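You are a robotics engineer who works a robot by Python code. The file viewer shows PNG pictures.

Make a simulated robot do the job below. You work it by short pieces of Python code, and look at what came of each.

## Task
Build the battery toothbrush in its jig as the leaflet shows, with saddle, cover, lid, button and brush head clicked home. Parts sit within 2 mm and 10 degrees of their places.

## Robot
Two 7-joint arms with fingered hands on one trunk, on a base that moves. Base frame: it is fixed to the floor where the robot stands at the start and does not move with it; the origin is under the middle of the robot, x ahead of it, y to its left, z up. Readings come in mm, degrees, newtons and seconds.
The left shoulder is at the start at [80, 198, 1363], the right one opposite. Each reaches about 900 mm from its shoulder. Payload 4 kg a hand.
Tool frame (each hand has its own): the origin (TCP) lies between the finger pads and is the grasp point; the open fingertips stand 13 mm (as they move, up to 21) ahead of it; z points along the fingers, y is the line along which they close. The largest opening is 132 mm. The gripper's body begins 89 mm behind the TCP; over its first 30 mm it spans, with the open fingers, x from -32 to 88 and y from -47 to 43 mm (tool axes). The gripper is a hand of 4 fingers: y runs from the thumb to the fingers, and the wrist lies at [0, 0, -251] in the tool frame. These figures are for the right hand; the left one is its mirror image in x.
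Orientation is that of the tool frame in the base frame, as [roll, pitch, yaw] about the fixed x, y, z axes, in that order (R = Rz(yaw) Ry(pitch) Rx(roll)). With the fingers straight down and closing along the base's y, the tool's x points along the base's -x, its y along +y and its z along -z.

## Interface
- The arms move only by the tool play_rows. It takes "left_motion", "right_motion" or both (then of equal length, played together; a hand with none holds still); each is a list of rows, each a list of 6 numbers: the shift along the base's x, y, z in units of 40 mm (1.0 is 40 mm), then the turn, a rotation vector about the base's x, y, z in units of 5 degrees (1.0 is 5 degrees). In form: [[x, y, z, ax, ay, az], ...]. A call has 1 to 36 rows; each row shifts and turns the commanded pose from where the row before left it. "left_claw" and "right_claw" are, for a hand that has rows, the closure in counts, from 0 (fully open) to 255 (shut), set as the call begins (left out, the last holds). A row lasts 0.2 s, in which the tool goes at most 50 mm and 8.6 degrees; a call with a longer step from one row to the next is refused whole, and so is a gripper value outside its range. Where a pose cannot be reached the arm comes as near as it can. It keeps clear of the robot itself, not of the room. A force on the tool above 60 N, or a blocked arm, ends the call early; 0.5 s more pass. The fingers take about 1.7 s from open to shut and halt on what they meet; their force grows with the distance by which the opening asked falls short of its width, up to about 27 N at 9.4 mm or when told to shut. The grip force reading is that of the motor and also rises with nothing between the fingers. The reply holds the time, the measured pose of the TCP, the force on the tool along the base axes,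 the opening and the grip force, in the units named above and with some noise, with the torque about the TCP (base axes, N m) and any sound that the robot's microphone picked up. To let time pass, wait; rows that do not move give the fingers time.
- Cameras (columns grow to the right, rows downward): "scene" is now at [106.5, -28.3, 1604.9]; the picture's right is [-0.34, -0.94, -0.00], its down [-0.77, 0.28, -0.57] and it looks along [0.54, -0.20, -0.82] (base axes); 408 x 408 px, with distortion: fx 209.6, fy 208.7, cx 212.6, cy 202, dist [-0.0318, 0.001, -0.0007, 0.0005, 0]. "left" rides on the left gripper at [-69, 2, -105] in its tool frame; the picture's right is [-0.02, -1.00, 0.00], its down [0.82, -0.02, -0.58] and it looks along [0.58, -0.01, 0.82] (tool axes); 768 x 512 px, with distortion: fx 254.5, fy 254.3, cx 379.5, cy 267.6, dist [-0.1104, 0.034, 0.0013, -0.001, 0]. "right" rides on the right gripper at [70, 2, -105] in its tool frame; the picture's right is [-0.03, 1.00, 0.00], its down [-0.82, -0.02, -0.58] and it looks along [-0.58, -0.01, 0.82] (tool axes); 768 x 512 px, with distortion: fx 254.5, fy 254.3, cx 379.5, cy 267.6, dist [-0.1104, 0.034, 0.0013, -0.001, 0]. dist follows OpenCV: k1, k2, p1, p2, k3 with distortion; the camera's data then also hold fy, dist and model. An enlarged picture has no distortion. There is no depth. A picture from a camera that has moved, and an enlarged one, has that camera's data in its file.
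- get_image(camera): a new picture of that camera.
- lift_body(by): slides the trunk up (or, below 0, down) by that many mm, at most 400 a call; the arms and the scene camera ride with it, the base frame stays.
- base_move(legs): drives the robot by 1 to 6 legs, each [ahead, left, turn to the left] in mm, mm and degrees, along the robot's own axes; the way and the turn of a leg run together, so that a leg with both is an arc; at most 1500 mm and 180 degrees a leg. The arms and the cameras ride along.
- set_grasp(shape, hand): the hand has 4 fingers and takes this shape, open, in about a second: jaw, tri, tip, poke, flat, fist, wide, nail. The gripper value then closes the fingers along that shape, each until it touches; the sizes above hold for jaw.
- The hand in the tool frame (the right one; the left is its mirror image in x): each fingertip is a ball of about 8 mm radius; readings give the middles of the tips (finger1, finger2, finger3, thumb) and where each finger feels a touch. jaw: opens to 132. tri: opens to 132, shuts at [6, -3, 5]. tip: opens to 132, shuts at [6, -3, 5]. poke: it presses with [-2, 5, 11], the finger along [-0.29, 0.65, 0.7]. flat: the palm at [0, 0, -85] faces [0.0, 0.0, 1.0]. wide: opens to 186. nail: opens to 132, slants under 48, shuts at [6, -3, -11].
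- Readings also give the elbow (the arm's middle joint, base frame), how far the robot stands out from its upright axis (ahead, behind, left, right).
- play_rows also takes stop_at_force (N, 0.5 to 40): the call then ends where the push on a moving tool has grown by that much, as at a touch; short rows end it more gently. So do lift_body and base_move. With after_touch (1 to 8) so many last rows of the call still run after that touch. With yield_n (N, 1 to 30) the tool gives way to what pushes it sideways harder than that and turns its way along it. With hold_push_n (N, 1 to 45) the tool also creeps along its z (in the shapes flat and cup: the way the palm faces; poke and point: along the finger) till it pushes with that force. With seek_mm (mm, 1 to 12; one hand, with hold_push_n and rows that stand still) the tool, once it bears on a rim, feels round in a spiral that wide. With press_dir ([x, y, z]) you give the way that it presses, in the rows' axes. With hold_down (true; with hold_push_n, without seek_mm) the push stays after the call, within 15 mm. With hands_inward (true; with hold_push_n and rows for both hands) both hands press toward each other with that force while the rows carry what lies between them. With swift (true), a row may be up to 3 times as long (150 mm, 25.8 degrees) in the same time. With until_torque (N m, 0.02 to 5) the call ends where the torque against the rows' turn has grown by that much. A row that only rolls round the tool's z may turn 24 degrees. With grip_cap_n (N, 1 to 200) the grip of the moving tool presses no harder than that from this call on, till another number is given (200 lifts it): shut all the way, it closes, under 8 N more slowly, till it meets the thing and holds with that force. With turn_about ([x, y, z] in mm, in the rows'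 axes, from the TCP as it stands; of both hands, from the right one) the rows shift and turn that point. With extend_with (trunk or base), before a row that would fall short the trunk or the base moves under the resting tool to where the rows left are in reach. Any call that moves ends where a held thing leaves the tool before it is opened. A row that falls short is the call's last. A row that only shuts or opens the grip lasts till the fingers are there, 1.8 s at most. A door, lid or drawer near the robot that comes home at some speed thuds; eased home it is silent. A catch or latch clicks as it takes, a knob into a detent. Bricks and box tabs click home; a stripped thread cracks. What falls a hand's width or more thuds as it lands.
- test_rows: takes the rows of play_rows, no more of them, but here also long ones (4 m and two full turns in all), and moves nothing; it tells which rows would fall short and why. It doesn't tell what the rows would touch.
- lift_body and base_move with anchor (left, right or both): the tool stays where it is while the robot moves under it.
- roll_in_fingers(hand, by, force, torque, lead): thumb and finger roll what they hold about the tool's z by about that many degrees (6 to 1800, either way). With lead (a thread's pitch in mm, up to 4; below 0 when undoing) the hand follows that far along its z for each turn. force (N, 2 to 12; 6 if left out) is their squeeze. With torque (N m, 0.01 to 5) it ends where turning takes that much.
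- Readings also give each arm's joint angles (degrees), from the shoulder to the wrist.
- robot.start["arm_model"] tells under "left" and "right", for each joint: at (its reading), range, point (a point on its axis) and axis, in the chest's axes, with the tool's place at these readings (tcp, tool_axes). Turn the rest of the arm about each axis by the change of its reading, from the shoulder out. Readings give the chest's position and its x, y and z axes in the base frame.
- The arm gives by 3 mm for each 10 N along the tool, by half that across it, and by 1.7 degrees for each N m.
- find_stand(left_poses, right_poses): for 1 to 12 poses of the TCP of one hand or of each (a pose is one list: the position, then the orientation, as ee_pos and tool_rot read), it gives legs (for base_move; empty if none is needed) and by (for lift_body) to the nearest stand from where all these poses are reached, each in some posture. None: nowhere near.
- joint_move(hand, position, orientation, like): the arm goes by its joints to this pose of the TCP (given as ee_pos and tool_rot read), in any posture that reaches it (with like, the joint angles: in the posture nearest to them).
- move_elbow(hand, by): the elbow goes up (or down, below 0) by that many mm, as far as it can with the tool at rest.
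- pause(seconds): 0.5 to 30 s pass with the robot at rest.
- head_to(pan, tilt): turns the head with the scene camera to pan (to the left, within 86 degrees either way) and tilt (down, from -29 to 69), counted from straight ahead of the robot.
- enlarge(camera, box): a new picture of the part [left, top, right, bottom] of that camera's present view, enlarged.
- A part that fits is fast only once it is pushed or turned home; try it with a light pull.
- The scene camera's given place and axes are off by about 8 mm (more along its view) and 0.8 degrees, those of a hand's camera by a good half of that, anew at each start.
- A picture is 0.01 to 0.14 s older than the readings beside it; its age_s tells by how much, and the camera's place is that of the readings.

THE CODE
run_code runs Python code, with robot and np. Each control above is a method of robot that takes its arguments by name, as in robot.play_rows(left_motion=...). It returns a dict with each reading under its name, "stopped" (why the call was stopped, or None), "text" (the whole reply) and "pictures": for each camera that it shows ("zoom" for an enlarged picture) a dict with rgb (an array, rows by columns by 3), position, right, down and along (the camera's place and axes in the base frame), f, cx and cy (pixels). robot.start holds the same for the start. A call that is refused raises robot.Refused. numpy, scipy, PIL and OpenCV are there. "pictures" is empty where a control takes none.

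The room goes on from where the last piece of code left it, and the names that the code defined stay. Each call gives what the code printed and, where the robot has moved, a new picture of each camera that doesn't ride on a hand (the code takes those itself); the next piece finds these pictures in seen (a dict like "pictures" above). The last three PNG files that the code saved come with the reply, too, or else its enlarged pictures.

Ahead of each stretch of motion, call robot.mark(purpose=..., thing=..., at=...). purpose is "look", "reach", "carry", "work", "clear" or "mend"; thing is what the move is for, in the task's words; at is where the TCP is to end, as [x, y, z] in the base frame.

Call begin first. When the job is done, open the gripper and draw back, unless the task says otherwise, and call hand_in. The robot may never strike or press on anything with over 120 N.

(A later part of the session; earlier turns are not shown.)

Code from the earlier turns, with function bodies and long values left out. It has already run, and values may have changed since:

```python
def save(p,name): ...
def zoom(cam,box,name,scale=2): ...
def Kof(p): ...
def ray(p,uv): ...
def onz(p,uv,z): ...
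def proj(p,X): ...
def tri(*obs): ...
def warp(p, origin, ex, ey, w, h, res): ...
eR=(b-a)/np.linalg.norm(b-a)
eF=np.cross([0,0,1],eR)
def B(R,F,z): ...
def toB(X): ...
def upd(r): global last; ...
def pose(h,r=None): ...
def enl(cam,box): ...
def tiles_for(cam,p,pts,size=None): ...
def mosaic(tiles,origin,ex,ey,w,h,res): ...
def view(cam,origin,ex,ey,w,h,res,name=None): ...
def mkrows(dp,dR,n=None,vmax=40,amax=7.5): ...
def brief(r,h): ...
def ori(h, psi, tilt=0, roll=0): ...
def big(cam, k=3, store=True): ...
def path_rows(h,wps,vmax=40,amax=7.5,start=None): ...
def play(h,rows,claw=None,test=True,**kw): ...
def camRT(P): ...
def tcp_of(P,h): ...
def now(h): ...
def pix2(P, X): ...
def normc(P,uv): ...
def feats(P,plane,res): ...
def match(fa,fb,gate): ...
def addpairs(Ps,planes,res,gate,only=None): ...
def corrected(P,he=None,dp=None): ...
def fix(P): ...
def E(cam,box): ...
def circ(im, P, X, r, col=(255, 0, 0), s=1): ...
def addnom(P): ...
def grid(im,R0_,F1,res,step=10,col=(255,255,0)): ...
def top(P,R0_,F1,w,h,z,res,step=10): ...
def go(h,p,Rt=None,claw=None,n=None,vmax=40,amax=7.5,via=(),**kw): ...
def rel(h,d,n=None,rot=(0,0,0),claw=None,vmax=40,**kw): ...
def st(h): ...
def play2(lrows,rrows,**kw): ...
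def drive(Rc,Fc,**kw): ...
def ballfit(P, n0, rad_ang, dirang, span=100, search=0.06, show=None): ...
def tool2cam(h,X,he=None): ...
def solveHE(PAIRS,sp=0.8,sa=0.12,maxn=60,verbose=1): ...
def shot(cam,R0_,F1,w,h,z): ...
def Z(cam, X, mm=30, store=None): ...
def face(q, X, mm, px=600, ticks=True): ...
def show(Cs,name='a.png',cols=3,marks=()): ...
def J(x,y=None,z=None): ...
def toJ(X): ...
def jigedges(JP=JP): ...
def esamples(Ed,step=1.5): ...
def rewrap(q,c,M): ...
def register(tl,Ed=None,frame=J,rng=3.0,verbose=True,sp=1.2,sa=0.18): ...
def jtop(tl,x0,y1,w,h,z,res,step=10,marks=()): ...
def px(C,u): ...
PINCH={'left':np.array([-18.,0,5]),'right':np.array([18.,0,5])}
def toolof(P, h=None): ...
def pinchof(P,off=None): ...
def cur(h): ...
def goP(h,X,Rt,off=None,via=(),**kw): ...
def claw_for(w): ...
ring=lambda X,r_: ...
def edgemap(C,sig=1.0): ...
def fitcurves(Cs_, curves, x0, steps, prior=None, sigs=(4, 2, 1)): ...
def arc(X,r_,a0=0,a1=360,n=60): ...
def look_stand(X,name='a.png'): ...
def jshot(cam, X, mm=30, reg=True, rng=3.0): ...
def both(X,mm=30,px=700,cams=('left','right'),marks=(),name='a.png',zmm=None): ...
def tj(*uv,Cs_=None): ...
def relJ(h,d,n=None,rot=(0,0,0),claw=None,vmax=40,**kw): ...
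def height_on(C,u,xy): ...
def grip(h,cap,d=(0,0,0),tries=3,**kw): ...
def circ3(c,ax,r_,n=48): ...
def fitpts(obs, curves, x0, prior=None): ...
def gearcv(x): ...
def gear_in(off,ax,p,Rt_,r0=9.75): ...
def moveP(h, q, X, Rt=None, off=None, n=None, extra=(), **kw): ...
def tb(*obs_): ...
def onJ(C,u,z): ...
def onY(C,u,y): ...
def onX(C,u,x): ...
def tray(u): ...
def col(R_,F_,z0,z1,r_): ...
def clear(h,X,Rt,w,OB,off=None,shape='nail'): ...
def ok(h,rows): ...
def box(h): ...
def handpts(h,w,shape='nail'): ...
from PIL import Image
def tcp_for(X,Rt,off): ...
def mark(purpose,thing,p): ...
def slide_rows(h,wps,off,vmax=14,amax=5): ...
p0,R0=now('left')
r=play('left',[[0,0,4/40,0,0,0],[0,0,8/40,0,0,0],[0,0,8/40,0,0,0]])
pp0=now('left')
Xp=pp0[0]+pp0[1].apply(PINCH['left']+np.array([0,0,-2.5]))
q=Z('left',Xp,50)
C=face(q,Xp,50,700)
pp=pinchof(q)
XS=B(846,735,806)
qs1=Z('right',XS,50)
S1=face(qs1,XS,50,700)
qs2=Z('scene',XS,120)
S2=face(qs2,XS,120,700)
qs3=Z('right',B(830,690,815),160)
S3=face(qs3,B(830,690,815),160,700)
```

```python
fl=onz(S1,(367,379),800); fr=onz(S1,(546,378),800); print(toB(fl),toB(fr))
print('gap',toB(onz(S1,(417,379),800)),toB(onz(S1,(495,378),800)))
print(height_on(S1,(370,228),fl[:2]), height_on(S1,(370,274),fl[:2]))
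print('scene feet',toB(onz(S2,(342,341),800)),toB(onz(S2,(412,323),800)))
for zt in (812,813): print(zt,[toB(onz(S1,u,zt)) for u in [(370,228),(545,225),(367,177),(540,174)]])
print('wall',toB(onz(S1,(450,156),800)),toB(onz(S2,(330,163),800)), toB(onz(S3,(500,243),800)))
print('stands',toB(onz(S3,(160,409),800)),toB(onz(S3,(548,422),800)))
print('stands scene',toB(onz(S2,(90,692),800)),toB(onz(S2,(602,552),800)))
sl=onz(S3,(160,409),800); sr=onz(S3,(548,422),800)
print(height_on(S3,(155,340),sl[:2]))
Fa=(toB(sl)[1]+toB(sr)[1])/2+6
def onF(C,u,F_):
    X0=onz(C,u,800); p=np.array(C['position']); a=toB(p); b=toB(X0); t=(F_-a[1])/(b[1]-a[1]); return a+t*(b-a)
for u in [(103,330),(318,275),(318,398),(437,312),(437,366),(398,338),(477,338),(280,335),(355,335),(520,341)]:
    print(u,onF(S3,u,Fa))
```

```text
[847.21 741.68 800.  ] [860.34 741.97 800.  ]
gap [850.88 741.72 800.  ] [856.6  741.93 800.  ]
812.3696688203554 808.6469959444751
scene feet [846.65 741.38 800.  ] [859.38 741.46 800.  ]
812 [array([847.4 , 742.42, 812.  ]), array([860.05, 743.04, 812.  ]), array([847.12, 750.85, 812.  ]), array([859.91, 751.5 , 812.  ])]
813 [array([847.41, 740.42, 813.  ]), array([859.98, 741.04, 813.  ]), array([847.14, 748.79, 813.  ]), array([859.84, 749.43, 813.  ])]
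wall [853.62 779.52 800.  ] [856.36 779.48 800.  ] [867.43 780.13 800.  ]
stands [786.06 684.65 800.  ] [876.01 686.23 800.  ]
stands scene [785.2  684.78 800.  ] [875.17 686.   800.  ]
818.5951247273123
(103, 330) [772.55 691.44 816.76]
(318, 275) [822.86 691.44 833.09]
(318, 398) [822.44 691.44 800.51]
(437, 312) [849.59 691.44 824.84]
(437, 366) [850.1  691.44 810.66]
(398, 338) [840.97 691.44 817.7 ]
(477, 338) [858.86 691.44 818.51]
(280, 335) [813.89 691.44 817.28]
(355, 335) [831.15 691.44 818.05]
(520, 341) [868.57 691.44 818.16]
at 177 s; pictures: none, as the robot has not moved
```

```python
from scipy.spatial.transform import Rotation as Rot
SOFF=np.array([20.7,0,-2.7])
XSg=B(853.7,746,811.0)
def eul(Rt): return list(map(float,Rt.as_euler('xyz',degrees=True)))
def pose6(X,Rt,off): return list(map(float,tcp_for(X,Rt,off)))+eul(Rt)
for tl in (44,47):
    Rt=ori('right',0,tl)
    print(tl,toB(tcp_for(XSg,Rt,SOFF)),robot.find_stand(right_poses=[pose6(XSg,Rt,SOFF),pose6(XSg+np.array([0,0,40]),Rt,SOFF)])['text'][:300])
print(toB(J(146.5,0,13)), toB(J(251,0,13)))
sh=B(1180,-15,0)-B(639,53,0)
def tst(h,wps):
    p,R0=now(h); rows=[]
    for pe,Rt in wps:
        rows.append(list((pe-p)/40)+list((Rt*R0.inv()).as_rotvec(degrees=True)/5)); p,R0=pe,Rt
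    return robot.test_rows(**{h+'_motion':rows})['text']
for dR in (0,-100,100):
  for tl in (47,):
    s2=B(1180+dR,-15,0)-B(639,53,0)
    R1=ori('right',0,tl); R2=ori('right',45,tl); R3=ori('right',90.8,tl)
    w=[(tcp_for(J(146.5,0,70)-s2,R1,SOFF),R1),(tcp_for(J(146.5,0,70)-s2,R2,SOFF),R2),(tcp_for(J(146.5,0,70)-s2,R3,SOFF),R3),(tcp_for(J(146.5,0,13)-s2,R3,SOFF),R3)]
    print(dR,tl,tst('right',w)[:700])
```

```text
44 [853.7  762.77 823.44] legs: []
by: -100.0
47 [853.7  762.09 824.3 ] legs: []
by: -100.0
[1303.79  404.05  826.3 ] [1408.28  405.5   826.3 ]
0 47 right hand would fall short: row 2, 3, 4 (row 2: joint 5 at its end (1 is at the shoulder); short by 9.0 mm and 32.0 degrees; another posture of the arm reaches the last pose; with extend_with the robot looks for a place from which the rows are in reach)
right fingertips at the last pose, as now bent (base frame): [[724.0, -519.0, 834.0], [714.0, -496.0, 861.0], [751.0, -480.0, 861.0], [761.0, -503.0, 833.0]]
-100 47 right hand would fall short: row 1, 2, 3, 4 (row 1: joint 5 at its end (1 is at the shoulder); short by 14.0 mm and 6.0 degrees; another posture of the arm reaches the last pose; with extend_with the robot looks for a place from which the rows are in reach)
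right fingertips at the last pose, as now bent (base frame): [[765.0, -610.0, 834.0], [755.0, -588.0, 861.0], [791.0, -571.0, 861.0], [801.0, -594.0, 833.0]]
100 47 right hand would fall short: row 2, 3, 4 (row 2: joint 5 at its end (1 is at the shoulder); short by 4.0 mm and 17.0 degrees; another posture of the arm reaches the last pose; with extend_with the robot looks for a place from which the rows are in reach)
right fingertips at the last pose, as now bent (base frame): [[684.0, -427.0, 834.0], [674.0, -405.0, 861.0], [710.0, -388.0, 861.0], [720.0, -411.0, 833.0]]
at 177 s; pictures: scene
```

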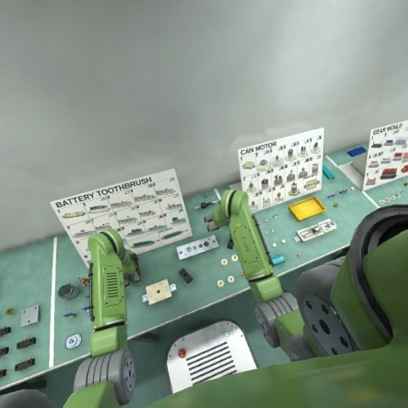

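```python
AM=robot.start['arm_model']
import pprint; pprint.pprint(AM['right'],width=200)
print([k for k in robot.start.keys()])
```

```text
{'at': [22.02, -41.89, 69.13, 90.87, 105.94, 163.78, -6.12],
 'axis': [[0.0019, -0.0009, -1.0], [-0.3749, -0.9271, 0.0001], [-0.3749, -0.9271, 0.0001], [-0.3749, -0.9271, 0.0001], [0.8168, -0.3303, 0.4729], [0.8627, -0.0925, -0.4971], [0.0034, -0.0009, -1.0]],
 'point': [[77.3, -196.2, 100.5], [77.4, -196.3, 0.5], [-26.3, -154.4, -124.8], [74.9, -195.3, -257.4], [170.5, -234.0, -243.0], [340.0, -302.5, -144.8], [340.2, -302.6, -214.8]],
 'range': [[-107.0, 107.0], [-66.0, 124.0], [-26.0, 95.0], [2.0, 147.0], [-164.0, 164.0], [-164.0, 164.0], [-172.0, 172.0]],
 'slides': [False, False, False, False, False, False, False],
 'tcp': [340.8, -302.7, -396.2],
 'tool_axes': [[-1.0, -0.0002, -0.0034], [-0.0002, 1.0, -0.0009], [0.0034, -0.0009, -1.0]]}
['stopped', 'text', 'time', 'left_ee_pos', 'left_tool_rot', 'left_ft_force', 'left_ft_torque', 'left_width', 'left_grip_force', 'left_shape', 'left_fingertips', 'left_joint angles', 'left_elbow', 'right_ee_pos', 'right_tool_rot', 'right_ft_force', 'right_ft_torque', 'right_width', 'right_grip_force', 'right_shape', 'right_fingertips', 'right_joint angles', 'right_elbow', 'trunk travel left (down, up)', 'robot x, y, heading', 'stands out', 'chest position', 'chest axes', 'head pan, tilt', 'pictures', 'arm_model']
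at 177 s; pictures: none, as the robot has not moved
```

```python
from scipy.optimize import least_squares
def fk(h,qd):
    m=AM[h]; Rr=np.eye(3); t=np.zeros(3); pts=[]
    for a,pt,q0,qq in zip(m['axis'],m['point'],m['at'],qd):
        a=np.array(a)/np.linalg.norm(a); pt=np.array(pt)
        pts.append(Rr@pt+t)
        Ri=Rot.from_rotvec(a*np.radians(qq-q0)).as_matrix()
        t=Rr@(pt-Ri@pt)+t; Rr=Rr@Ri
    return Rr@np.array(m['tcp'])+t, Rr@np.array(m['tool_axes']).T, pts
def chest(Rc,Fc,dz=0,turn=0):
    c=B(Rc,Fc,1363.8+dz)
    ax=np.array([eF,-np.array(eR),[0,0,1]],float).T
    ax=Rot.from_euler('z',turn,degrees=True).as_matrix()@ax
    return c,ax
rr=r
c0=np.array([312.0,-559.4,1363.8]); print(toB(c0))
ax0=np.array([[0.9162,0.4007,0],[-0.4007,0.9162,0],[0,0,1]]).T
p,Rm,_=fk('right',[1.4,-19.7,35.6,93.8,145.6,109.2,53.7]); print(c0+ax0@p, Rot.from_matrix(ax0@Rm).as_euler('xyz',degrees=True), now('right')[0])
def ik(h,pT,Rt,ch,seed,w=0.02):
    c,ax=ch; pc=ax.T@(pT-c); Rc=ax.T@Rt.as_matrix(); lo,hi=np.array(AM[h]['range']).T
    seed=np.clip(np.array(seed,float),lo+1,hi-1)
    def f(x):
        p,Rm,_=fk(h,x)
        return np.r_[(p-pc),Rot.from_matrix(Rm@Rc.T).as_rotvec(degrees=True)*4,(x-seed)*w*0.1]
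    s=least_squares(f,seed,bounds=(lo,hi))
    return np.round(s.x,0),round(float(np.linalg.norm(s.fun[:6])),1)
qr=[1.4,-19.7,35.6,93.8,145.6,109.2,53.7]
Rt=ori('right',0,47)
for dz in (0,-50,-100,-150):
    print(dz,ik('right',tcp_for(XSg,Rt,SOFF),Rt,chest(644,53,dz),qr))
R3=ori('right',90.8,47); pT=tcp_for(J(146.5,0,13),R3,SOFF)
for Rc in (1080,1180,1280,1380):
  for turn in (0,20,40):
    print(Rc,turn,ik('right',pT,R3,chest(Rc,-15,0,turn),qr),ik('right',pT,R3,chest(Rc,-15,0,turn),[10,-20,35,90,-150,109,50]))
```

```text
[ 637.81   58.96 1363.8 ]
[ 840.09 -550.6   887.87] [ 179.74   20.02 -156.53] [ 842.28 -552.04  885.02]
0 (array([ -0.,  26., -12.,  72., 164.,  45.,  82.]), 10.9)
-50 (array([  1.,  24., -12.,  83., 164.,  57.,  75.]), 5.5)
-100 (array([  2.,  11.,  16.,  75., 164.,  65.,  70.]), 0.0)
-150 (array([  2.,   8.,  25.,  76., 161.,  73.,  68.]), 0.0)
1080 0 (array([ 30.,   3.,  13.,  74., 164., 146., -80.]), 0.0) (array([  30.,  -25.,   86.,    2., -164.,  102.,  -72.]), 51.7)
1080 20 (array([ 60., -19.,  53.,  49., 157., 148., -95.]), 0.0) (array([  60.,  -38.,   95.,    2., -164.,  100.,  -80.]), 80.9)
1080 40 (array([  91.,  -21.,   69.,   27.,  149.,  148., -110.]), 0.0) (array([  91.,  -40.,   95.,    2., -164.,   98.,  -89.]), 120.6)
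1180 0 (array([ 15.,  12., -12.,  98., 164., 146., -65.]), 34.4) (array([  16.,  -28.,   90.,    2., -164.,   99.,  -60.]), 9.2)
1180 20 (array([ 45.,   1., -12., 105., 164., 149., -76.]), 4.5) (array([  45.,  -38.,   95.,    2., -164.,  101.,  -71.]), 36.0)
1180 40 (array([ 79., -34.,  57.,  60., 157., 148., -94.]), 0.0) (array([  77.,  -42.,   95.,    2., -164.,  101.,  -82.]), 78.2)
1280 0 (array([ -4.,  12., -12., 103., 164., 138., -43.]), 69.7) (array([  -1.,  -26.,   59.,   48., -164.,  101.,  -38.]), 0.0)
1280 20 (array([ 26.,   2., -12., 111., 164., 145., -57.]), 52.3) (array([  27.,  -48.,   85.,   35., -164.,  100.,  -49.]), 0.0)
1280 40 (array([ 62.,  -7., -12., 114., 164., 148., -73.]), 17.2) (array([  60.,  -61.,   95.,   30., -164.,  100.,  -64.]), 25.8)
1380 0 (array([-26.,  14., -12., 106., 164., 120., -11.]), 88.7) (array([ -17.,   -9.,   24.,   75., -162.,   94.,  -17.]), 0.0)
1380 20 (array([ -1.,   5., -12., 116., 164., 128., -20.]), 83.2) (array([   7.,  -23.,   26.,   87., -163.,   98.,  -21.]), 0.0)
1380 40 (array([ 37.,  -3., -12., 119., 164., 142., -46.]), 70.0) (array([  38.,  -46.,   54.,   75., -164.,  101.,  -36.]), 0.0)
at 177 s; pictures: none, as the robot has not moved
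```

```python
def margin(h,pT,Rt,ch,seed):
    c,ax=ch; pc=ax.T@(pT-c); Rc=ax.T@Rt.as_matrix(); lo,hi=np.array(AM[h]['range']).T
    mid=(lo+hi)/2; half=(hi-lo)/2
    seed=np.clip(np.array(seed,float),lo+1,hi-1)
    def f(x):
        p,Rm,_=fk(h,x)
        mg=half-np.abs(x-mid)
        return np.r_[(p-pc),Rot.from_matrix(Rm@Rc.T).as_rotvec(degrees=True)*4,0.3*np.exp(-mg/12)]
    s=least_squares(f,seed,bounds=(lo,hi))
    return np.round(s.x,0).astype(int).tolist(),round(float(np.linalg.norm(s.fun[:6])),1)
ql=[9.1,-15.8,36.4,78.2,138.2,122.1,-20.2]
RL=ori('left',-89.2,0); pL=tcp_for(J(119,0,11),RL,PINCH['left'])
for dz in (0,-100):
  for Rc,Fc in ((1000,-15),(1040,-15),(1080,-15),(1120,-15),(1080,-80),(1120,-80),(1180,-100)):
    print(dz,Rc,Fc,margin('right',pT,R3,chest(Rc,Fc,dz),qr),margin('left',pL,RL,chest(Rc,Fc,dz),ql))
Rt=ori('right',0,47)
for Fc in (53,75):
  for dz in (-60,-100,-150,-200):
    print(Fc,dz,margin('right',tcp_for(XSg,Rt,SOFF),Rt,chest(638,Fc+6,dz),qr))
```

```text
0 1000 -15 ([39, 9, 20, 57, 154, 152, -96], 0.0) ([-55, 64, -12, 19, 157, 80, 33], 14.1)
0 1040 -15 ([34, 11, 5, 74, 156, 153, -90], 0.0) ([-53, 49, -2, 32, 152, 95, 25], 0.0)
0 1080 -15 ([30, 11, -5, 85, 162, 149, -81], 0.0) ([-50, 35, 5, 47, 146, 106, 18], 0.0)
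0 1120 -15 ([24, 13, -12, 93, 164, 147, -75], 11.1) ([-48, 26, 9, 58, 143, 113, 11], 0.0)
0 1080 -80 ([25, 27, -12, 75, 164, 144, -76], 18.9) ([-45, 63, -12, 19, 156, 83, 22], 1.1)
0 1120 -80 ([20, 24, -12, 80, 164, 144, -71], 29.9) ([-43, 41, 3, 40, 149, 101, 12], 0.0)
0 1180 -100 ([10, 26, -12, 82, 164, 141, -60], 52.9) ([-36, 33, 6, 50, 146, 108, 3], 0.0)
-100 1000 -15 ([39, -11, 76, 21, 153, 155, -97], 0.0) ([-55, 53, 3, 36, 143, 112, 20], 0.0)
-100 1040 -15 ([34, -17, 75, 33, 155, 155, -91], 0.0) ([-53, 39, 12, 48, 137, 124, 11], 0.0)
-100 1080 -15 ([30, -20, 67, 49, 158, 156, -84], 0.0) ([-50, 27, 23, 53, 133, 130, 4], 0.0)
-100 1120 -15 ([24, -18, 51, 68, 159, 157, -77], 0.0) ([-48, 15, 40, 50, 132, 131, 1], 0.0)
-100 1080 -80 ([26, 3, 37, 60, 159, 157, -79], 0.0) ([-45, 44, 9, 44, 139, 120, 5], 0.0)
-100 1120 -80 ([21, 11, 13, 82, 160, 158, -72], 0.0) ([-43, 34, 16, 52, 135, 128, -2], 0.0)
-100 1180 -100 ([12, 25, -12, 96, 164, 153, -59], 15.0) ([-36, 24, 27, 52, 133, 130, -10], 0.0)
53 -60 ([2, 23, -12, 86, 164, 60, 73], 5.3)
53 -100 ([2, 19, -2, 88, 164, 67, 69], 0.0)
53 -150 ([2, 20, 0, 93, 160, 78, 65], 0.0)
53 -200 ([2, 21, 2, 97, 156, 88, 62], 0.0)
75 -60 ([2, 19, -12, 92, 164, 61, 72], 4.3)
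75 -100 ([3, 15, -2, 93, 163, 69, 68], 0.0)
75 -150 ([3, 16, 0, 98, 159, 80, 65], 0.0)
75 -200 ([3, 18, 3, 102, 155, 91, 61], 0.0)
at 177 s; pictures: none, as the robot has not moved
```

```python
qa=Z('right',B(870,610,815),200); A1=face(qa,B(870,610,815),200,800)
qb=Z('scene',B(850,630,810),260); A2=face(qb,B(850,630,810),260,800)
show([A1,A2],'s1.png',2)
Rt=ori('right',0,47); pT=tcp_for(XSg,Rt,SOFF)
for nm,o in dict(camc=(70,2,-105),c1=(88,0,-89),c2=(88,0,-119),idle=(-18,0,-11),idlenail=(-22.5,0,-2.7),ball=(18,0,-11),back=(-35,0,-60),wrist=(0,0,-251)).items():
    print(nm,toB(pT+Rt.apply(o)))
```

```text
camc [851.7  637.56 844.71]
c1 [853.7  636.99 820.64]
c2 [853.7  615.05 841.1 ]
idle [853.7  766.32 844.96]
idlenail [853.7  775.46 842.59]
ball [853.7  741.77 818.64]
back [853.7  742.08 890.81]
wrist [853.7  578.52 995.48]
at 177 s; pictures: s1.png
```

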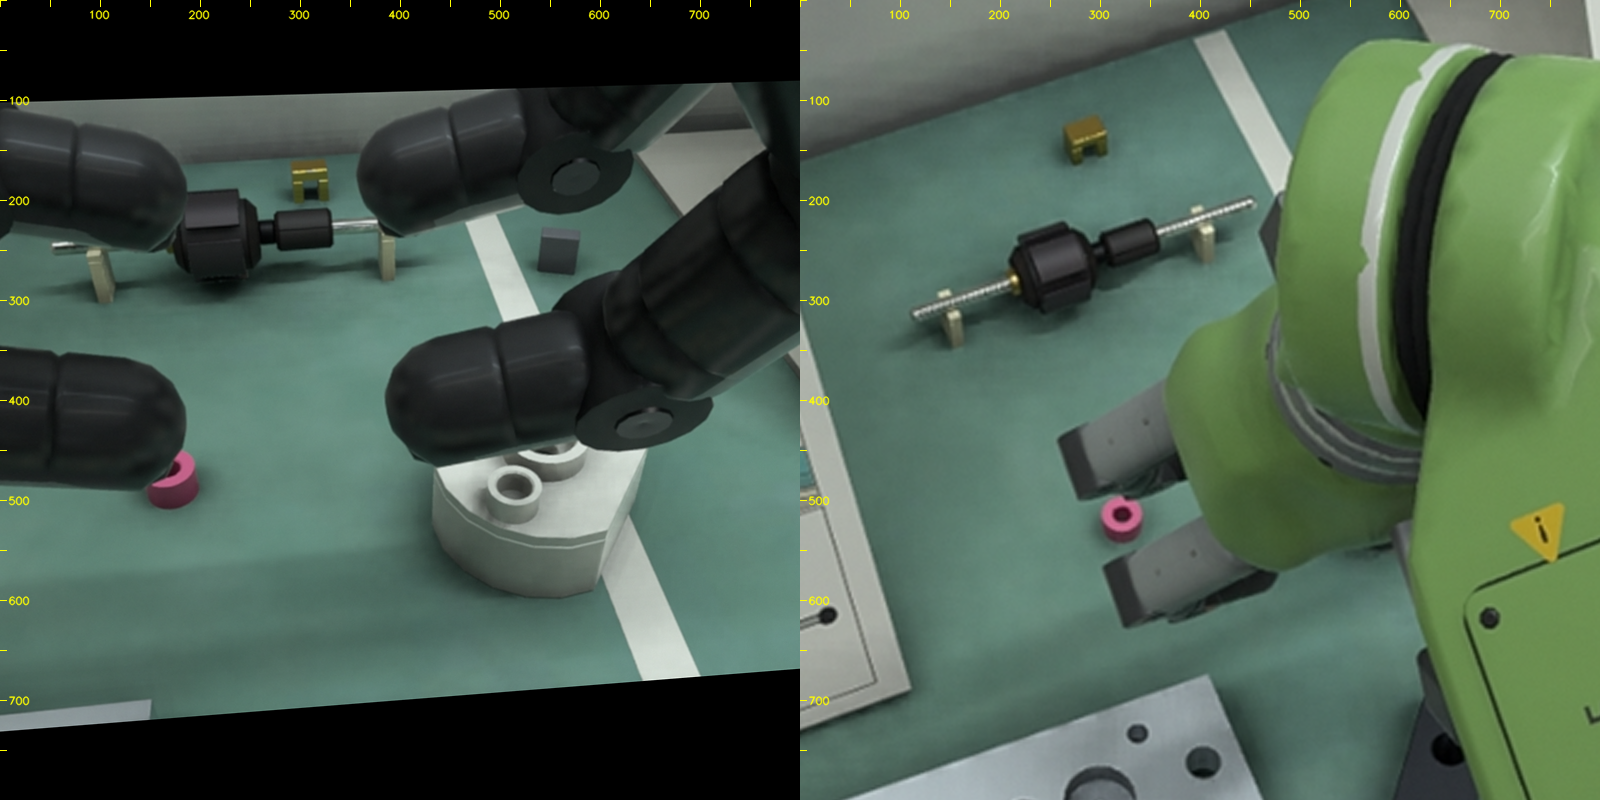

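```python
RtS=ori('right',0,47)
mark('reach','saddle',tcp_for(XSg,RtS,SOFF))
r=upd(robot.lift_body(by=-120,anchor='both'))
print(r['stopped'],r['left_joint angles'],r['right_joint angles'],r['chest position'],r.get('left_touch'))
st('left');st('right')
p0,R0=now('right')
W=[(tcp_for(B(852,660,880),ori('right',0,36),SOFF),ori('right',0,36)),(tcp_for(B(853.7,715,852),RtS,SOFF),RtS),(tcp_for(B(853.7,734,830),RtS,SOFF),RtS)]
for p_,R_ in W: print(toB(p_),toB(p_+R_.apply((88,0,-89))))
rowsS=path_rows('right',W,vmax=30)
print(len(rowsS),robot.test_rows(right_motion=[list(map(float,x)) for x in rowsS])['text'][:400])
```

```text
None [-4.9, -18.0, 43.7, 82.4, 127.2, 138.6, -46.1] [1.4, -17.0, 37.4, 100.3, 136.4, 125.7, 44.7] [313.9, -559.9, 1304.3] [[-17.8, 0.7, -4.6], None, None, [-18.3, -3.1, -4.2]]
left TCP [472.58 493.97 816.44] psi,tilt,roll [-88.34   0.12  -0.21]
right TCP [846.51 547.77 887.33] psi,tilt,roll [-0.37 19.87  0.3 ]
[852.   678.33 889.98] [852.   554.83 910.26]
[853.7  731.09 865.3 ] [853.7  605.99 861.64]
[853.7  750.09 843.3 ] [853.7  624.99 839.64]
8 every row is in reach
right fingertips at the last pose, as now bent (base frame): [[1005.0, -468.0, 838.0], [1028.0, -458.0, 864.0], [1044.0, -495.0, 864.0], [1021.0, -505.0, 837.0]]
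at 180 s; pictures: scene
```

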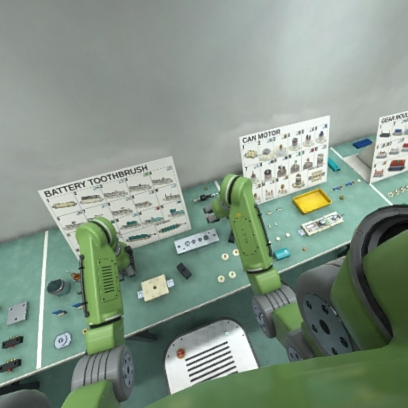

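```python
print(r['text'][:2500])
rowsT=path_rows('right',W+[(tcp_for(XSg,RtS,SOFF),RtS)],vmax=30)
print(robot.test_rows(right_motion=[list(map(float,x)) for x in rowsT])['text'][:400])
```

```text
time: 180.2
left_ee_pos: [641.5, -232.2, 817.9]
left_tool_rot: [179.7, -0.1, -64.4]
left_ft_force: [0.6, -0.8, -0.1]
left_ft_torque: [0.03, 0.0, -0.04]
left_width: 0.1
left_grip_force: 5.7
left_shape: nail
left_fingertips: [[-18.0, 7.5, -10.8], [17.6, 4.8, -11.0], [18.2, -6.0, -11.1], [-18.5, -8.9, -11.0]]
left_touch: [[-17.8, 0.7, -4.6], -, -, [-18.3, -3.1, -4.2]]
left_joint angles: [-4.9, -18.0, 43.7, 82.4, 127.2, 138.6, -46.1]
left_elbow: [359.4, -331.6, 1010.2]
right_ee_pos: [842.8, -550.6, 886.6]
right_tool_rot: [179.7, 19.9, -156.6]
right_ft_force: [-0.2, -0.6, 0.7]
right_ft_torque: [-0.01, -0.02, 0.01]
right_width: 23.6
right_grip_force: 0.1
right_shape: nail
right_fingertips: [[18.0, 20.3, -11.6], [-17.4, 19.3, -10.8], [-17.7, -19.4, -11.5], [19.2, -20.0, -10.9]]
right_joint angles: [1.4, -17.0, 37.4, 100.3, 136.4, 125.7, 44.7]
right_elbow: [503.6, -693.7, 999.8]
right hand out of reach, approached as far as the arm can: row 1
trunk travel left (down, up): [-714.0, 126.0]
robot x, y, heading: [307.4, -563.1, 24.0]
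stands out: [516.0, 275.0, 275.0, 275.0]
chest position: [313.9, -559.9, 1304.3]
chest axes: [[0.9162, 0.4007, -0.0016], [-0.4007, 0.9162, 0.0001], [0.0015, 0.0005, 1.0]]
head pan, tilt: [-20.1, 54.8]
every row is in reach
right fingertips at the last pose, as now bent (base frame): [[1016.0, -463.0, 819.0], [1039.0, -453.0, 845.0], [1055.0, -490.0, 845.0], [1032.0, -500.0, 818.0]]
at 180 s; pictures: scene
```

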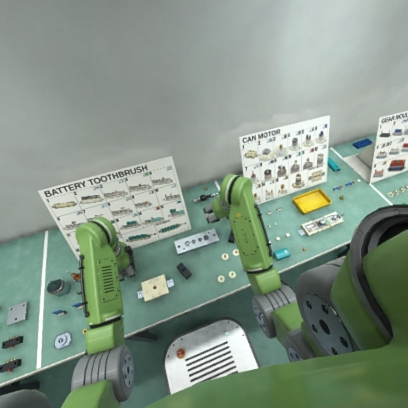

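```python
n=len(rowsS)
lrows=[[0,0,50/n/40,0,0,0]]*n
r=play2(lrows,rowsS,right_claw=claw_for(20))
print(r['chest position'],r['right_joint angles'],r['right_fingertips'])
XSc=B(853.7,746,808)
q=Z('right',XSc,70); C=face(q,XSc,70,900); pp=pinchof(q,SOFF); print(toB(pp))
P=big('right',2); Image.fromarray(P['rgb']).save('b.png')
show([C],'a.png',1,marks=[pp,XSg])
```

```text
t=182.6 left B=[473.03 490.98 867.1 ] rot=[179.7  -0.1 -64.4] F=[-0.5  1.1 -0.4] w=0.1 g=6.0 stop=None left joints allow a turn about the tool's z of: [130.0, -240.0] | right joints allow a turn about the tool's z of: [0.0, 0.0]
t=182.6 right B=[853.2  748.15 845.4 ] rot=[-179.7   46.7 -156.1] F=[ 0.3   0.19 -0.7 ] w=19.5 g=0.0 stop=None left joints allow a turn about the tool's z of: [130.0, -240.0] | right joints allow a turn about the tool's z of: [0.0, 0.0]
[314.4, -559.8, 1304.3] [1.9, 8.3, 13.6, 79.0, 164.4, 63.5, 70.4] [[17.4, 18.0, -10.8], [-18.4, 18.0, -11.1], [-17.4, -18.1, -11.2], [18.9, -18.2, -11.5]]
[854.3  732.1  831.97]
at 183 s; pictures: scene, b.png, a.png
```

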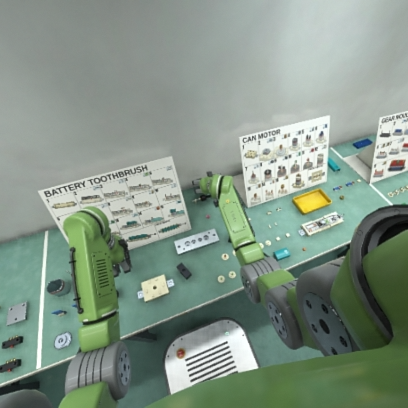

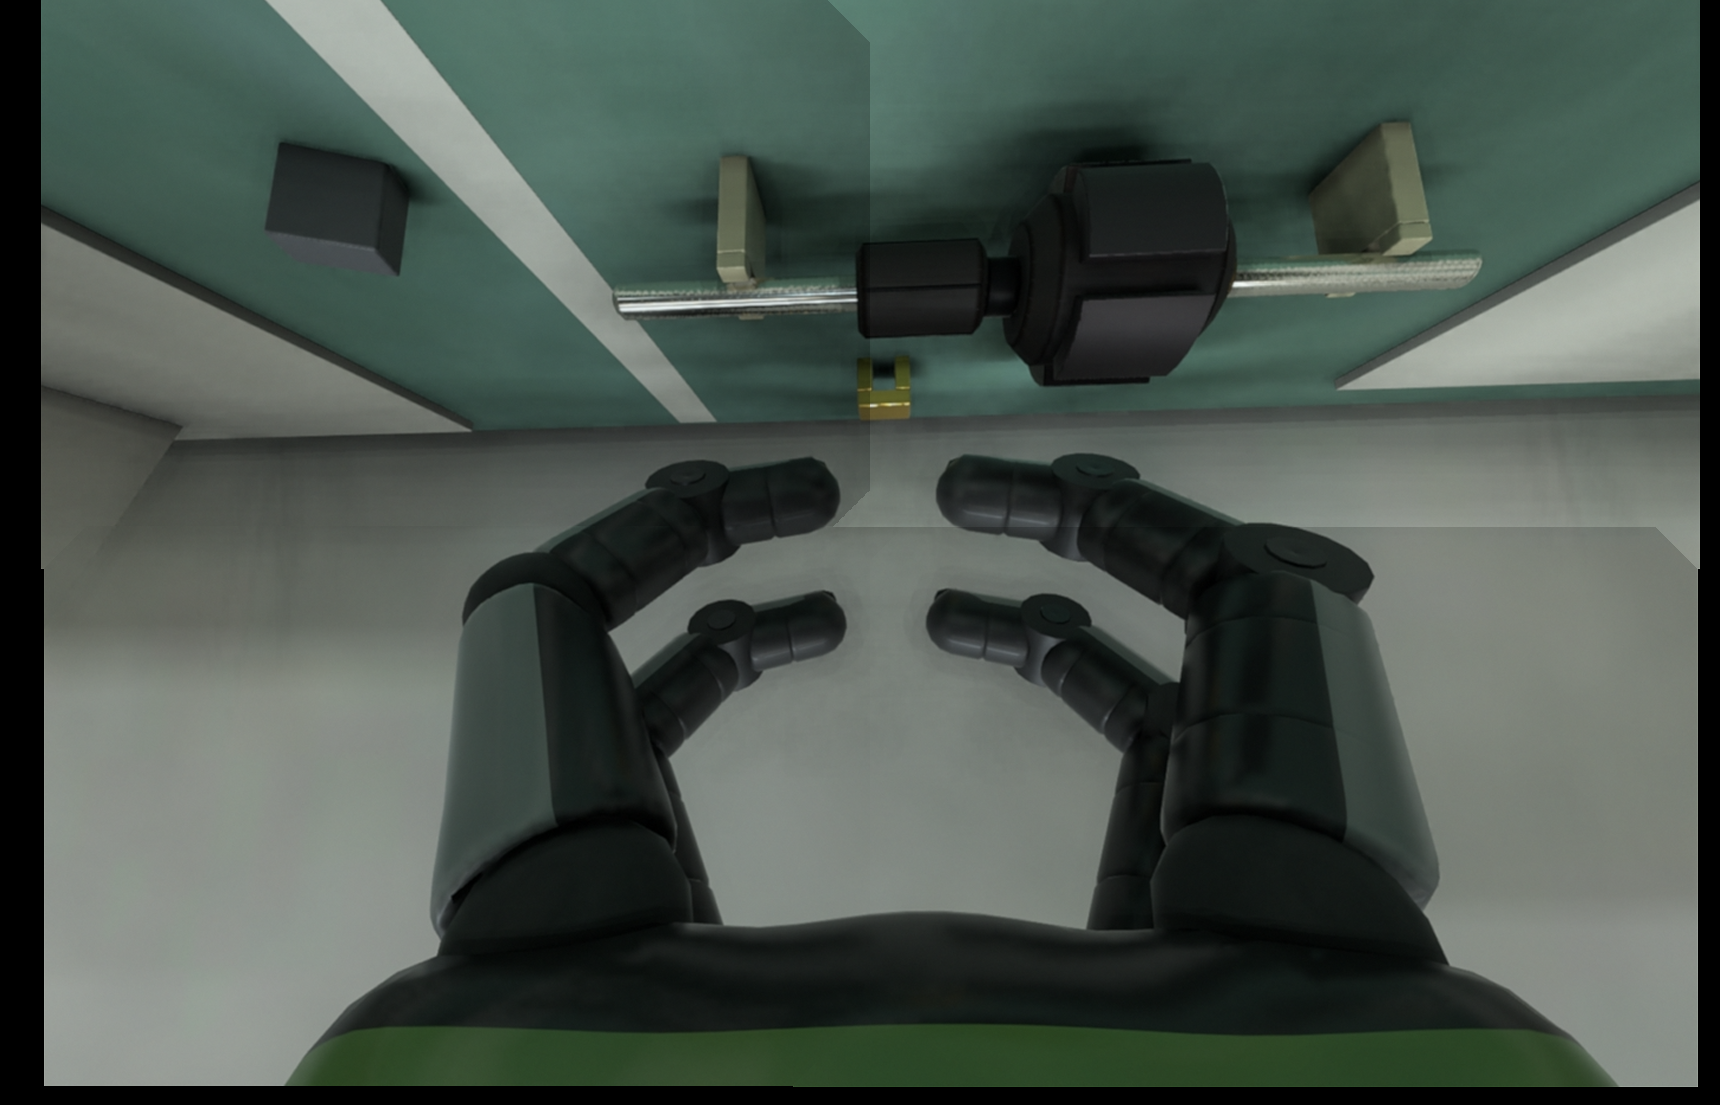

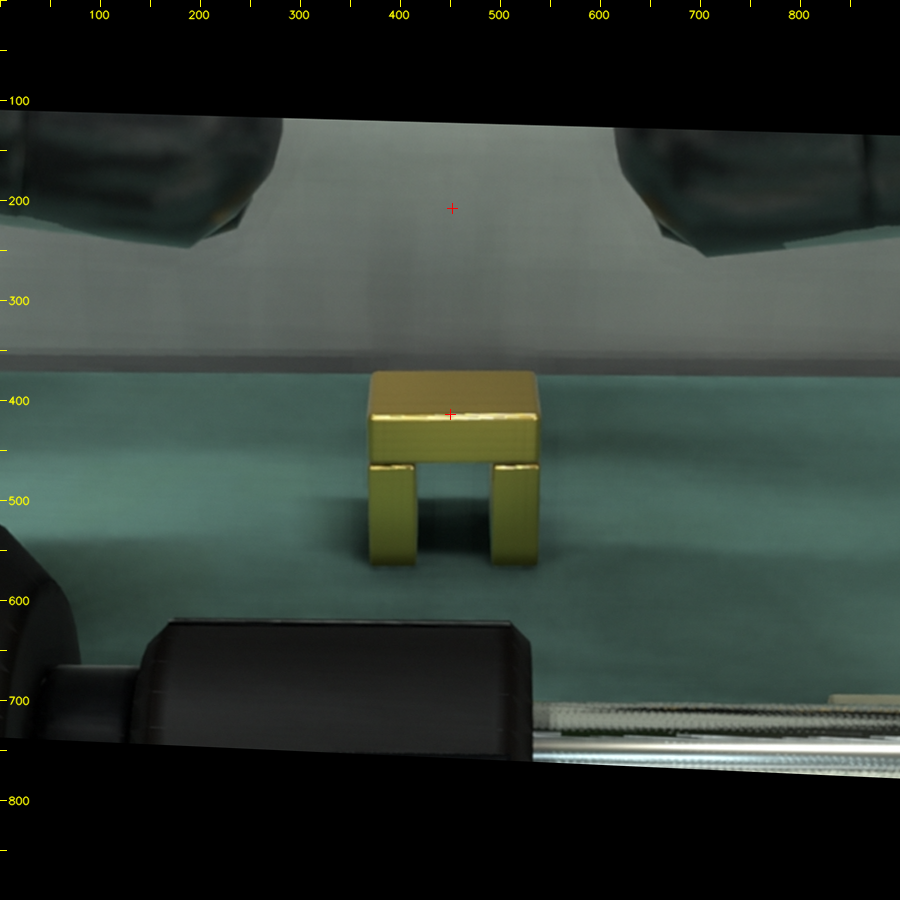

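```python
q=Z('right',XSc,24); C=face(q,XSc,24,900); pp=pinchof(q,SOFF); print(toB(pp),toB(q['position']))
show([C],'a.png',1)
```

```text
[854.3  732.1  831.97] [852.02 623.9  866.4 ]
at 183 s; pictures: a.png
```

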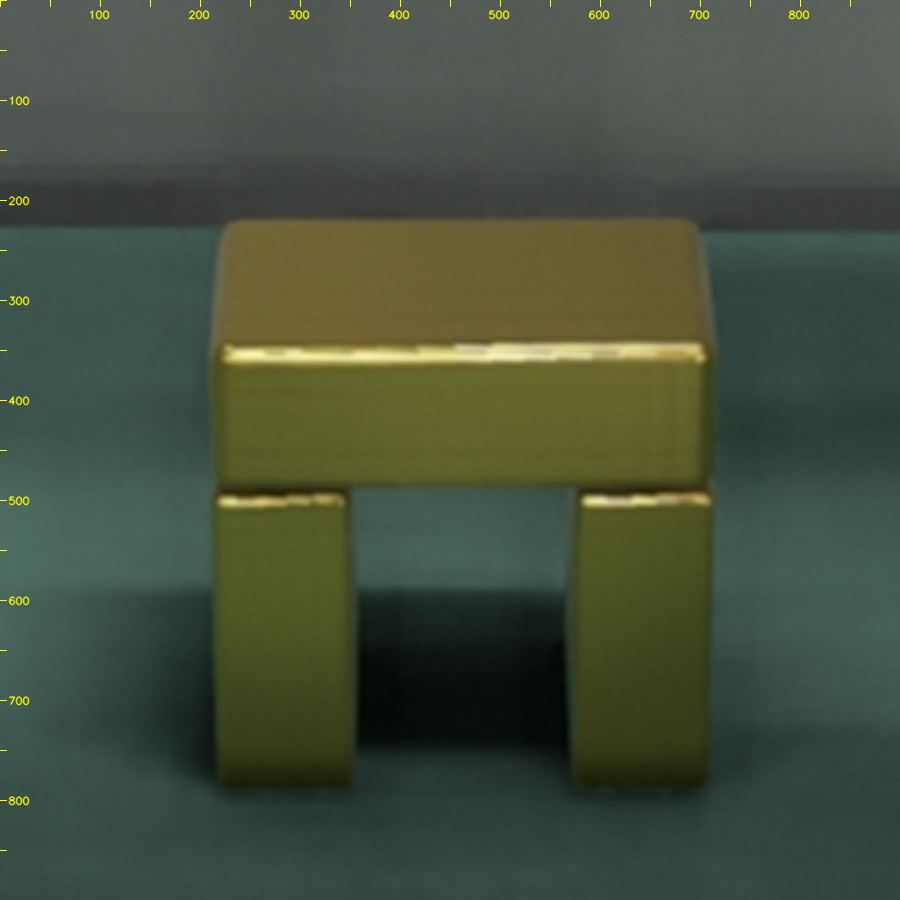

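```python
fl=onz(C,(214,792),800); fr=onz(C,(711,792),800); print(toB(fl),toB(fr))
h=height_on(C,(462,351),((fl+fr)/2)[:2]); print(h,height_on(C,(462,488),((fl+fr)/2)[:2]))
print([toB(onz(C,u,h)) for u in [(210,352),(716,350),(462,216)]])
print('wall',toB(onz(C,(100,227),800)),toB(onz(C,(850,231),800)))
print([pinchof(Z('right',XSc,24),SOFF).round(1).tolist() for i in range(1)], toB(now('right')[0]+now('right')[1].apply(SOFF)))
```

```text
[847.58 741.45 800.  ] [860.78 741.84 800.  ]
812.8681922143364 808.9847945618206
[array([847.73, 741.39, 812.87]), array([860.62, 741.9 , 812.87]), array([853.9 , 750.47, 812.87])]
wall [841.04 779.58 800.  ] [866.02 779.99 800.  ]
[[1015.2, -485.0, 832.0]] [854.3  732.1  831.97]
at 183 s; pictures: 1173_zoom.png
```

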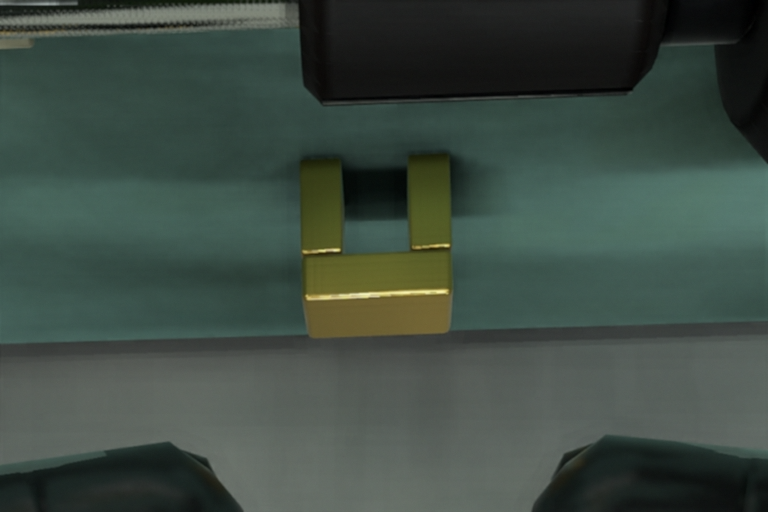

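```python
XSg=B(854.0,745.8,811.2)
d=XSg-pp
d1=d+np.array([0,0,6.0])
rows=[list(d1/4/40)+[0,0,0.06]]*4+[[0,0,-2/40,0,0,0]]*3
r=play('right',rows,stop_at_force=4)
print(r['chest position'],r['right_joint angles'],r.get('right_touch'))
q=Z('right',XSc,45); C=face(q,XSc,45,900); pp=pinchof(q,SOFF); print(toB(pp))
nl=[pinchof(q,np.array([x,y,-2.7])) for x in (13.5,22.5) for y in (-12.5,12.5)]
show([C],'a.png',1,marks=[pp]+nl)
```

```text
Traceback (most recent call last):
  File "code144", line 6, in <module>
    r=play('right',rows,stop_at_force=4)
  File "code14", line 38, in play
    if 'every row is in reach' not in t: raise RuntimeError(t)
                                         ^^^^^^^^^^^^^^^^^^^^^
RuntimeError: right hand would fall short: row 4 (row 4: joint 3, 5 at its end (1 is at the shoulder); short by 6.0 mm and 1.0 degrees; another posture of the arm reaches the last pose; with extend_with the robot looks for a place from which the rows are in reach)
right fingertips at the last pose, as now bent (base frame): [[1017.0, -464.0, 819.0], [1039.0, -454.0, 845.0], [1055.0, -486.0, 845.0], [1032.0, -497.0, 818.0]]
at 183 s; pictures: scene
```

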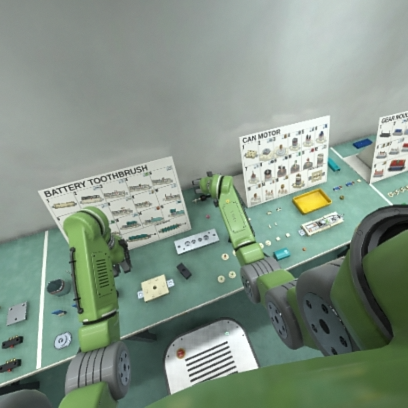

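```python
r=upd(robot.lift_body(by=-45,anchor='right'))
print(r['stopped'],r['left_joint angles'],r['right_joint angles'],r['chest position'],r.get('left_touch'))
st('left');st('right')
q=Z('right',XSc,24); C=face(q,XSc,24,900); pp=pinchof(q,SOFF); print(toB(pp),toB(q['position']))
show([C],'a.png',1)
```

```text
None [-4.8, -22.6, 56.8, 79.2, 118.4, 149.8, -54.9] [1.9, 10.3, 12.1, 86.6, 160.9, 73.4, 67.3] [313.9, -560.2, 1260.4] [[-18.4, 1.2, -3.5], None, None, [-17.8, -2.3, -4.5]]
left TCP [473.55 493.67 821.62] psi,tilt,roll [-88.3    0.11  -0.28]
right TCP [853.99 748.31 844.98] psi,tilt,roll [ 0.24 46.58 -0.47]
[854.03 732.12 831.8 ] [851.93 623.94 866.3 ]
at 187 s; pictures: scene, a.png
```

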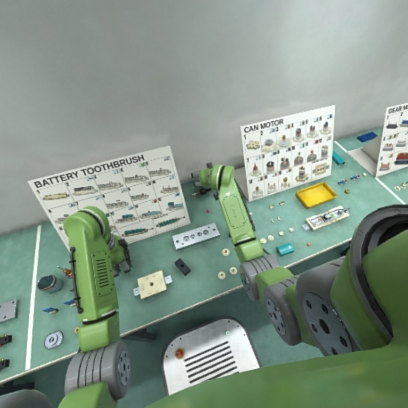

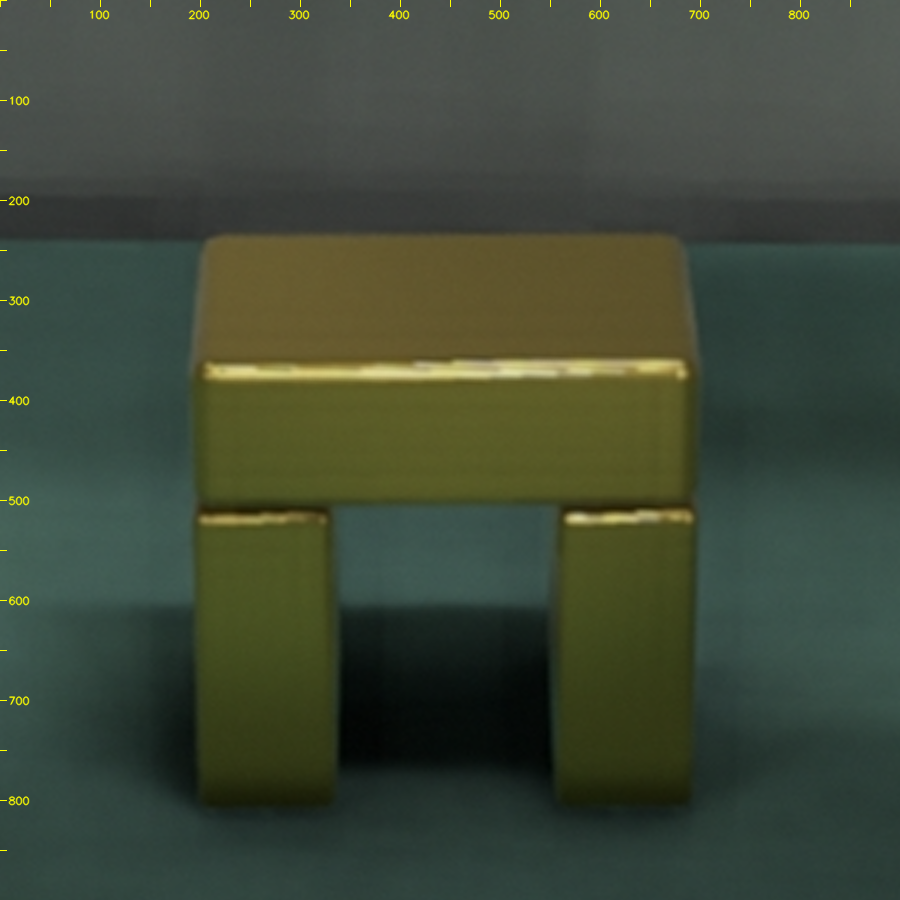

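```python
XSg=B(853.6,745.5,810.9)
d=XSg-pp
d1=d+np.array([0,0,6.0])
rows=[list(d1/4/40)+[0,0,0.05]]*4+[[0,0,-2/40,0,0,0]]*3
r=play('right',rows,stop_at_force=4)
print(r['chest position'],r['right_joint angles'],r.get('right_touch'))
q=Z('right',XSc,45); C=face(q,XSc,45,900); pp=pinchof(q,SOFF); print(toB(pp))
nl=[pinchof(q,np.array([x,y,-2.7])) for x in (13.5,22.5) for y in (-12.5,12.5)]
show([C],'a.png',1,marks=[pp]+nl)
```

```text
t=188.9 right B=[854.48 764.64 824.5 ] rot=[-179.6   46.5 -155. ] F=[ 0.1  -0.26  0.2 ] w=19.5 g=0.0 stop=None right joints allow a turn about the tool's z of: [100.0, -240.0]
[314.1, -560.2, 1260.4] [2.1, 13.4, 9.7, 81.6, 163.8, 68.3, 67.5] None
[855.16 747.02 810.62]
at 189 s; pictures: scene, a.png
```

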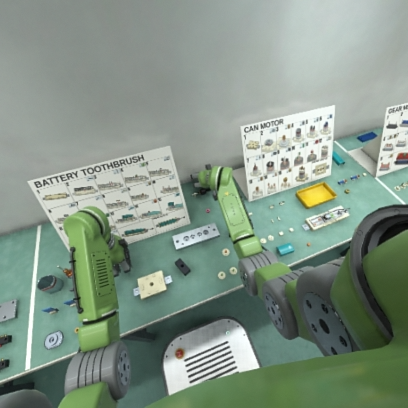

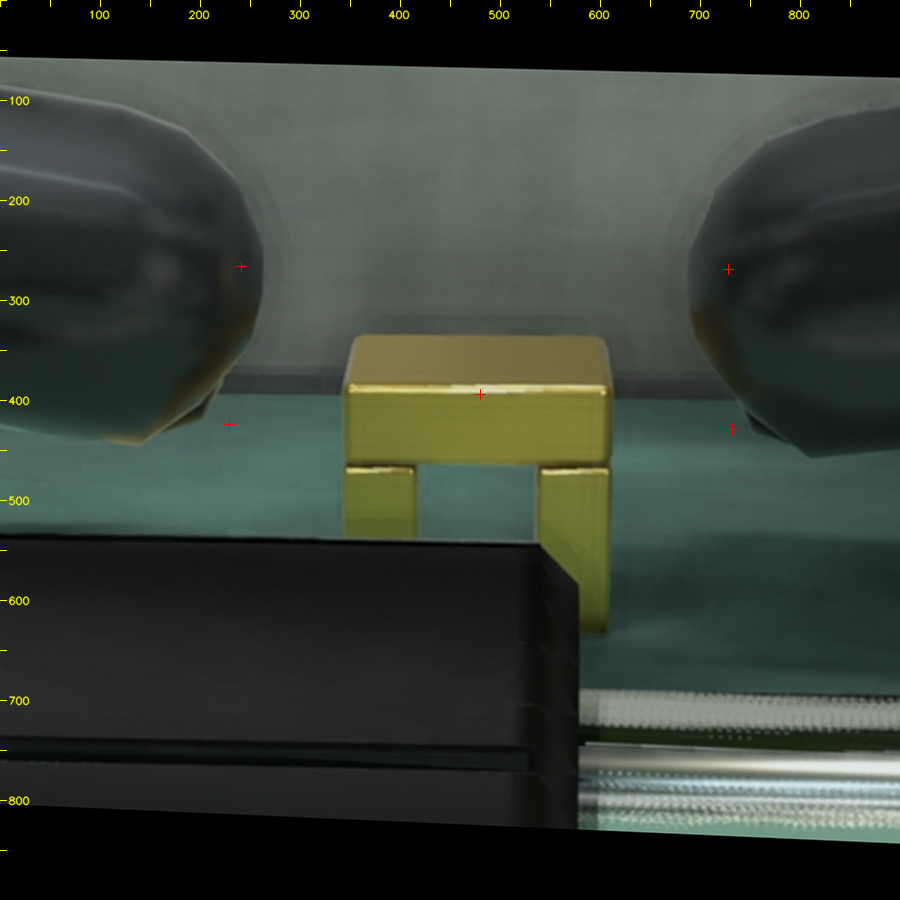

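```python
r=grip('right',6)
print(r['right_fingertips'],r.get('right_touch'))
q=Z('right',XSc,45); C=face(q,XSc,45,900); pp=pinchof(q,SOFF); print(toB(pp))
show([C],'a.png',1,marks=[pp])
```

```text
t=190.4 right B=[853.59 762.62 825.3 ] rot=[-179.6   46.5 -155. ] F=[-0.3  -0.19  1.1 ] w=3.1 g=3.0 stop=None right joints allow a turn about the tool's z of: [100.0, -240.0]
[[18.7, 11.2, -9.9], [-18.5, 5.8, -11.7], [-18.2, -6.5, -12.1], [19.4, -12.7, -10.3]] [[21.4, 4.8, -2.5], None, None, [21.5, -6.3, -3.2]]
[[18.7, 11.2, -9.9], [-18.5, 5.8, -11.7], [-18.2, -6.5, -12.1], [19.4, -12.7, -10.3]] [[21.4, 4.8, -2.5], None, None, [21.5, -6.3, -3.2]]
[853.36 746.86 810.77]
at 190 s; pictures: scene, a.png
```

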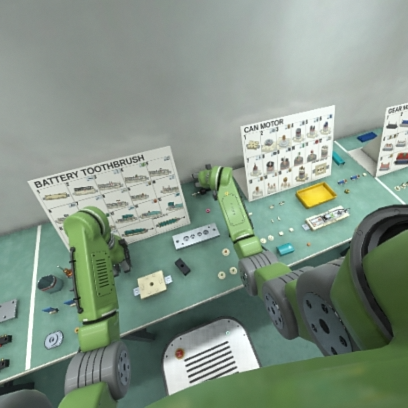

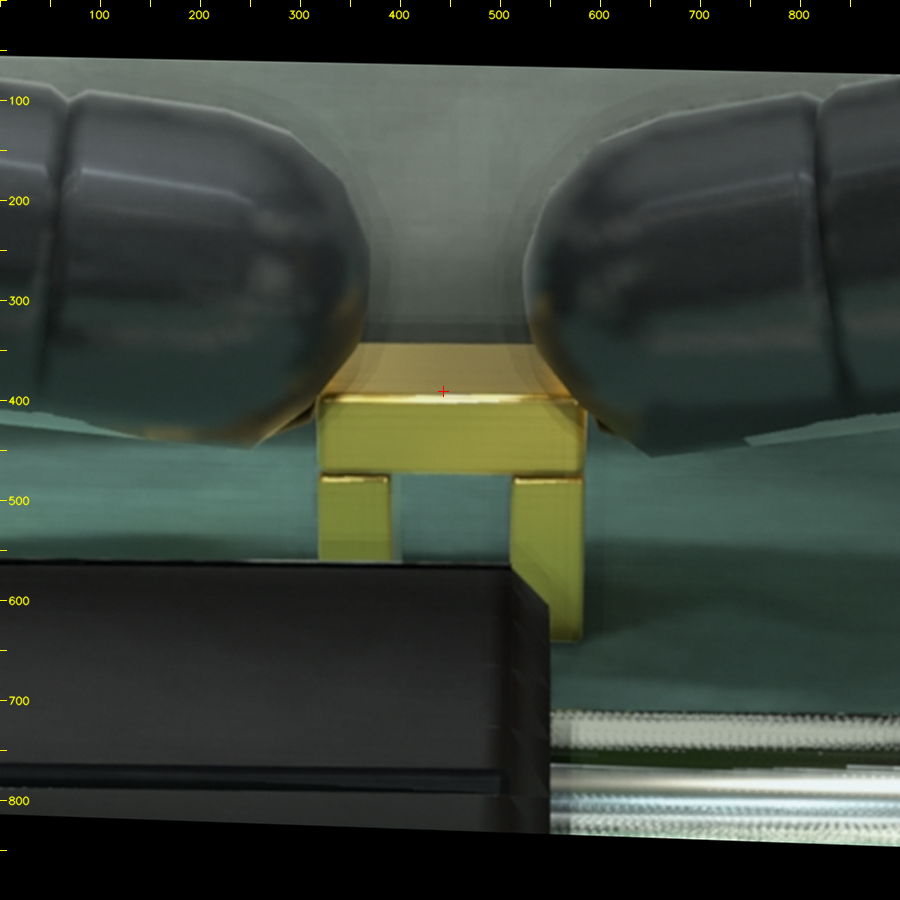

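```python
mark('carry','saddle',tcp_for(J(146.5,0,13),ori('right',90.8,47),SOFF))
up=lambda dR,dF,dz: list((B(dR,dF,dz)-B(0,0,0))/40)+[0,0,0]
r=play('right',[[0]*6]*2+[up(0,0,3),up(0,-2,5),up(0,-4,8)])
print(r['right_fingertips'],r.get('right_touch'))
Xp=now('right')[0]+now('right')[1].apply(SOFF)-np.array([0,0,4])
q=Z('right',Xp,45); C=face(q,Xp,45,900); pp=pinchof(q,SOFF); print(toB(pp))
show([C],'a.png',1,marks=[pp])
```

```text
t=191.9 right B=[853.96 756.78 839.3 ] rot=[-179.6   46.5 -155. ] F=[ 0.7   0.35 -0.6 ] w=3.6 g=3.2 stop=None right joints allow a turn about the tool's z of: [100.0, -240.0]
[[18.7, 11.2, -9.9], [-17.9, 7.6, -12.4], [-17.8, -6.6, -12.5], [19.4, -12.7, -10.3]] [[20.8, 5.5, -2.8], None, None, [21.8, -6.1, -3.7]]
[855.64 739.29 828.1 ]
at 192 s; pictures: scene, a.png
```

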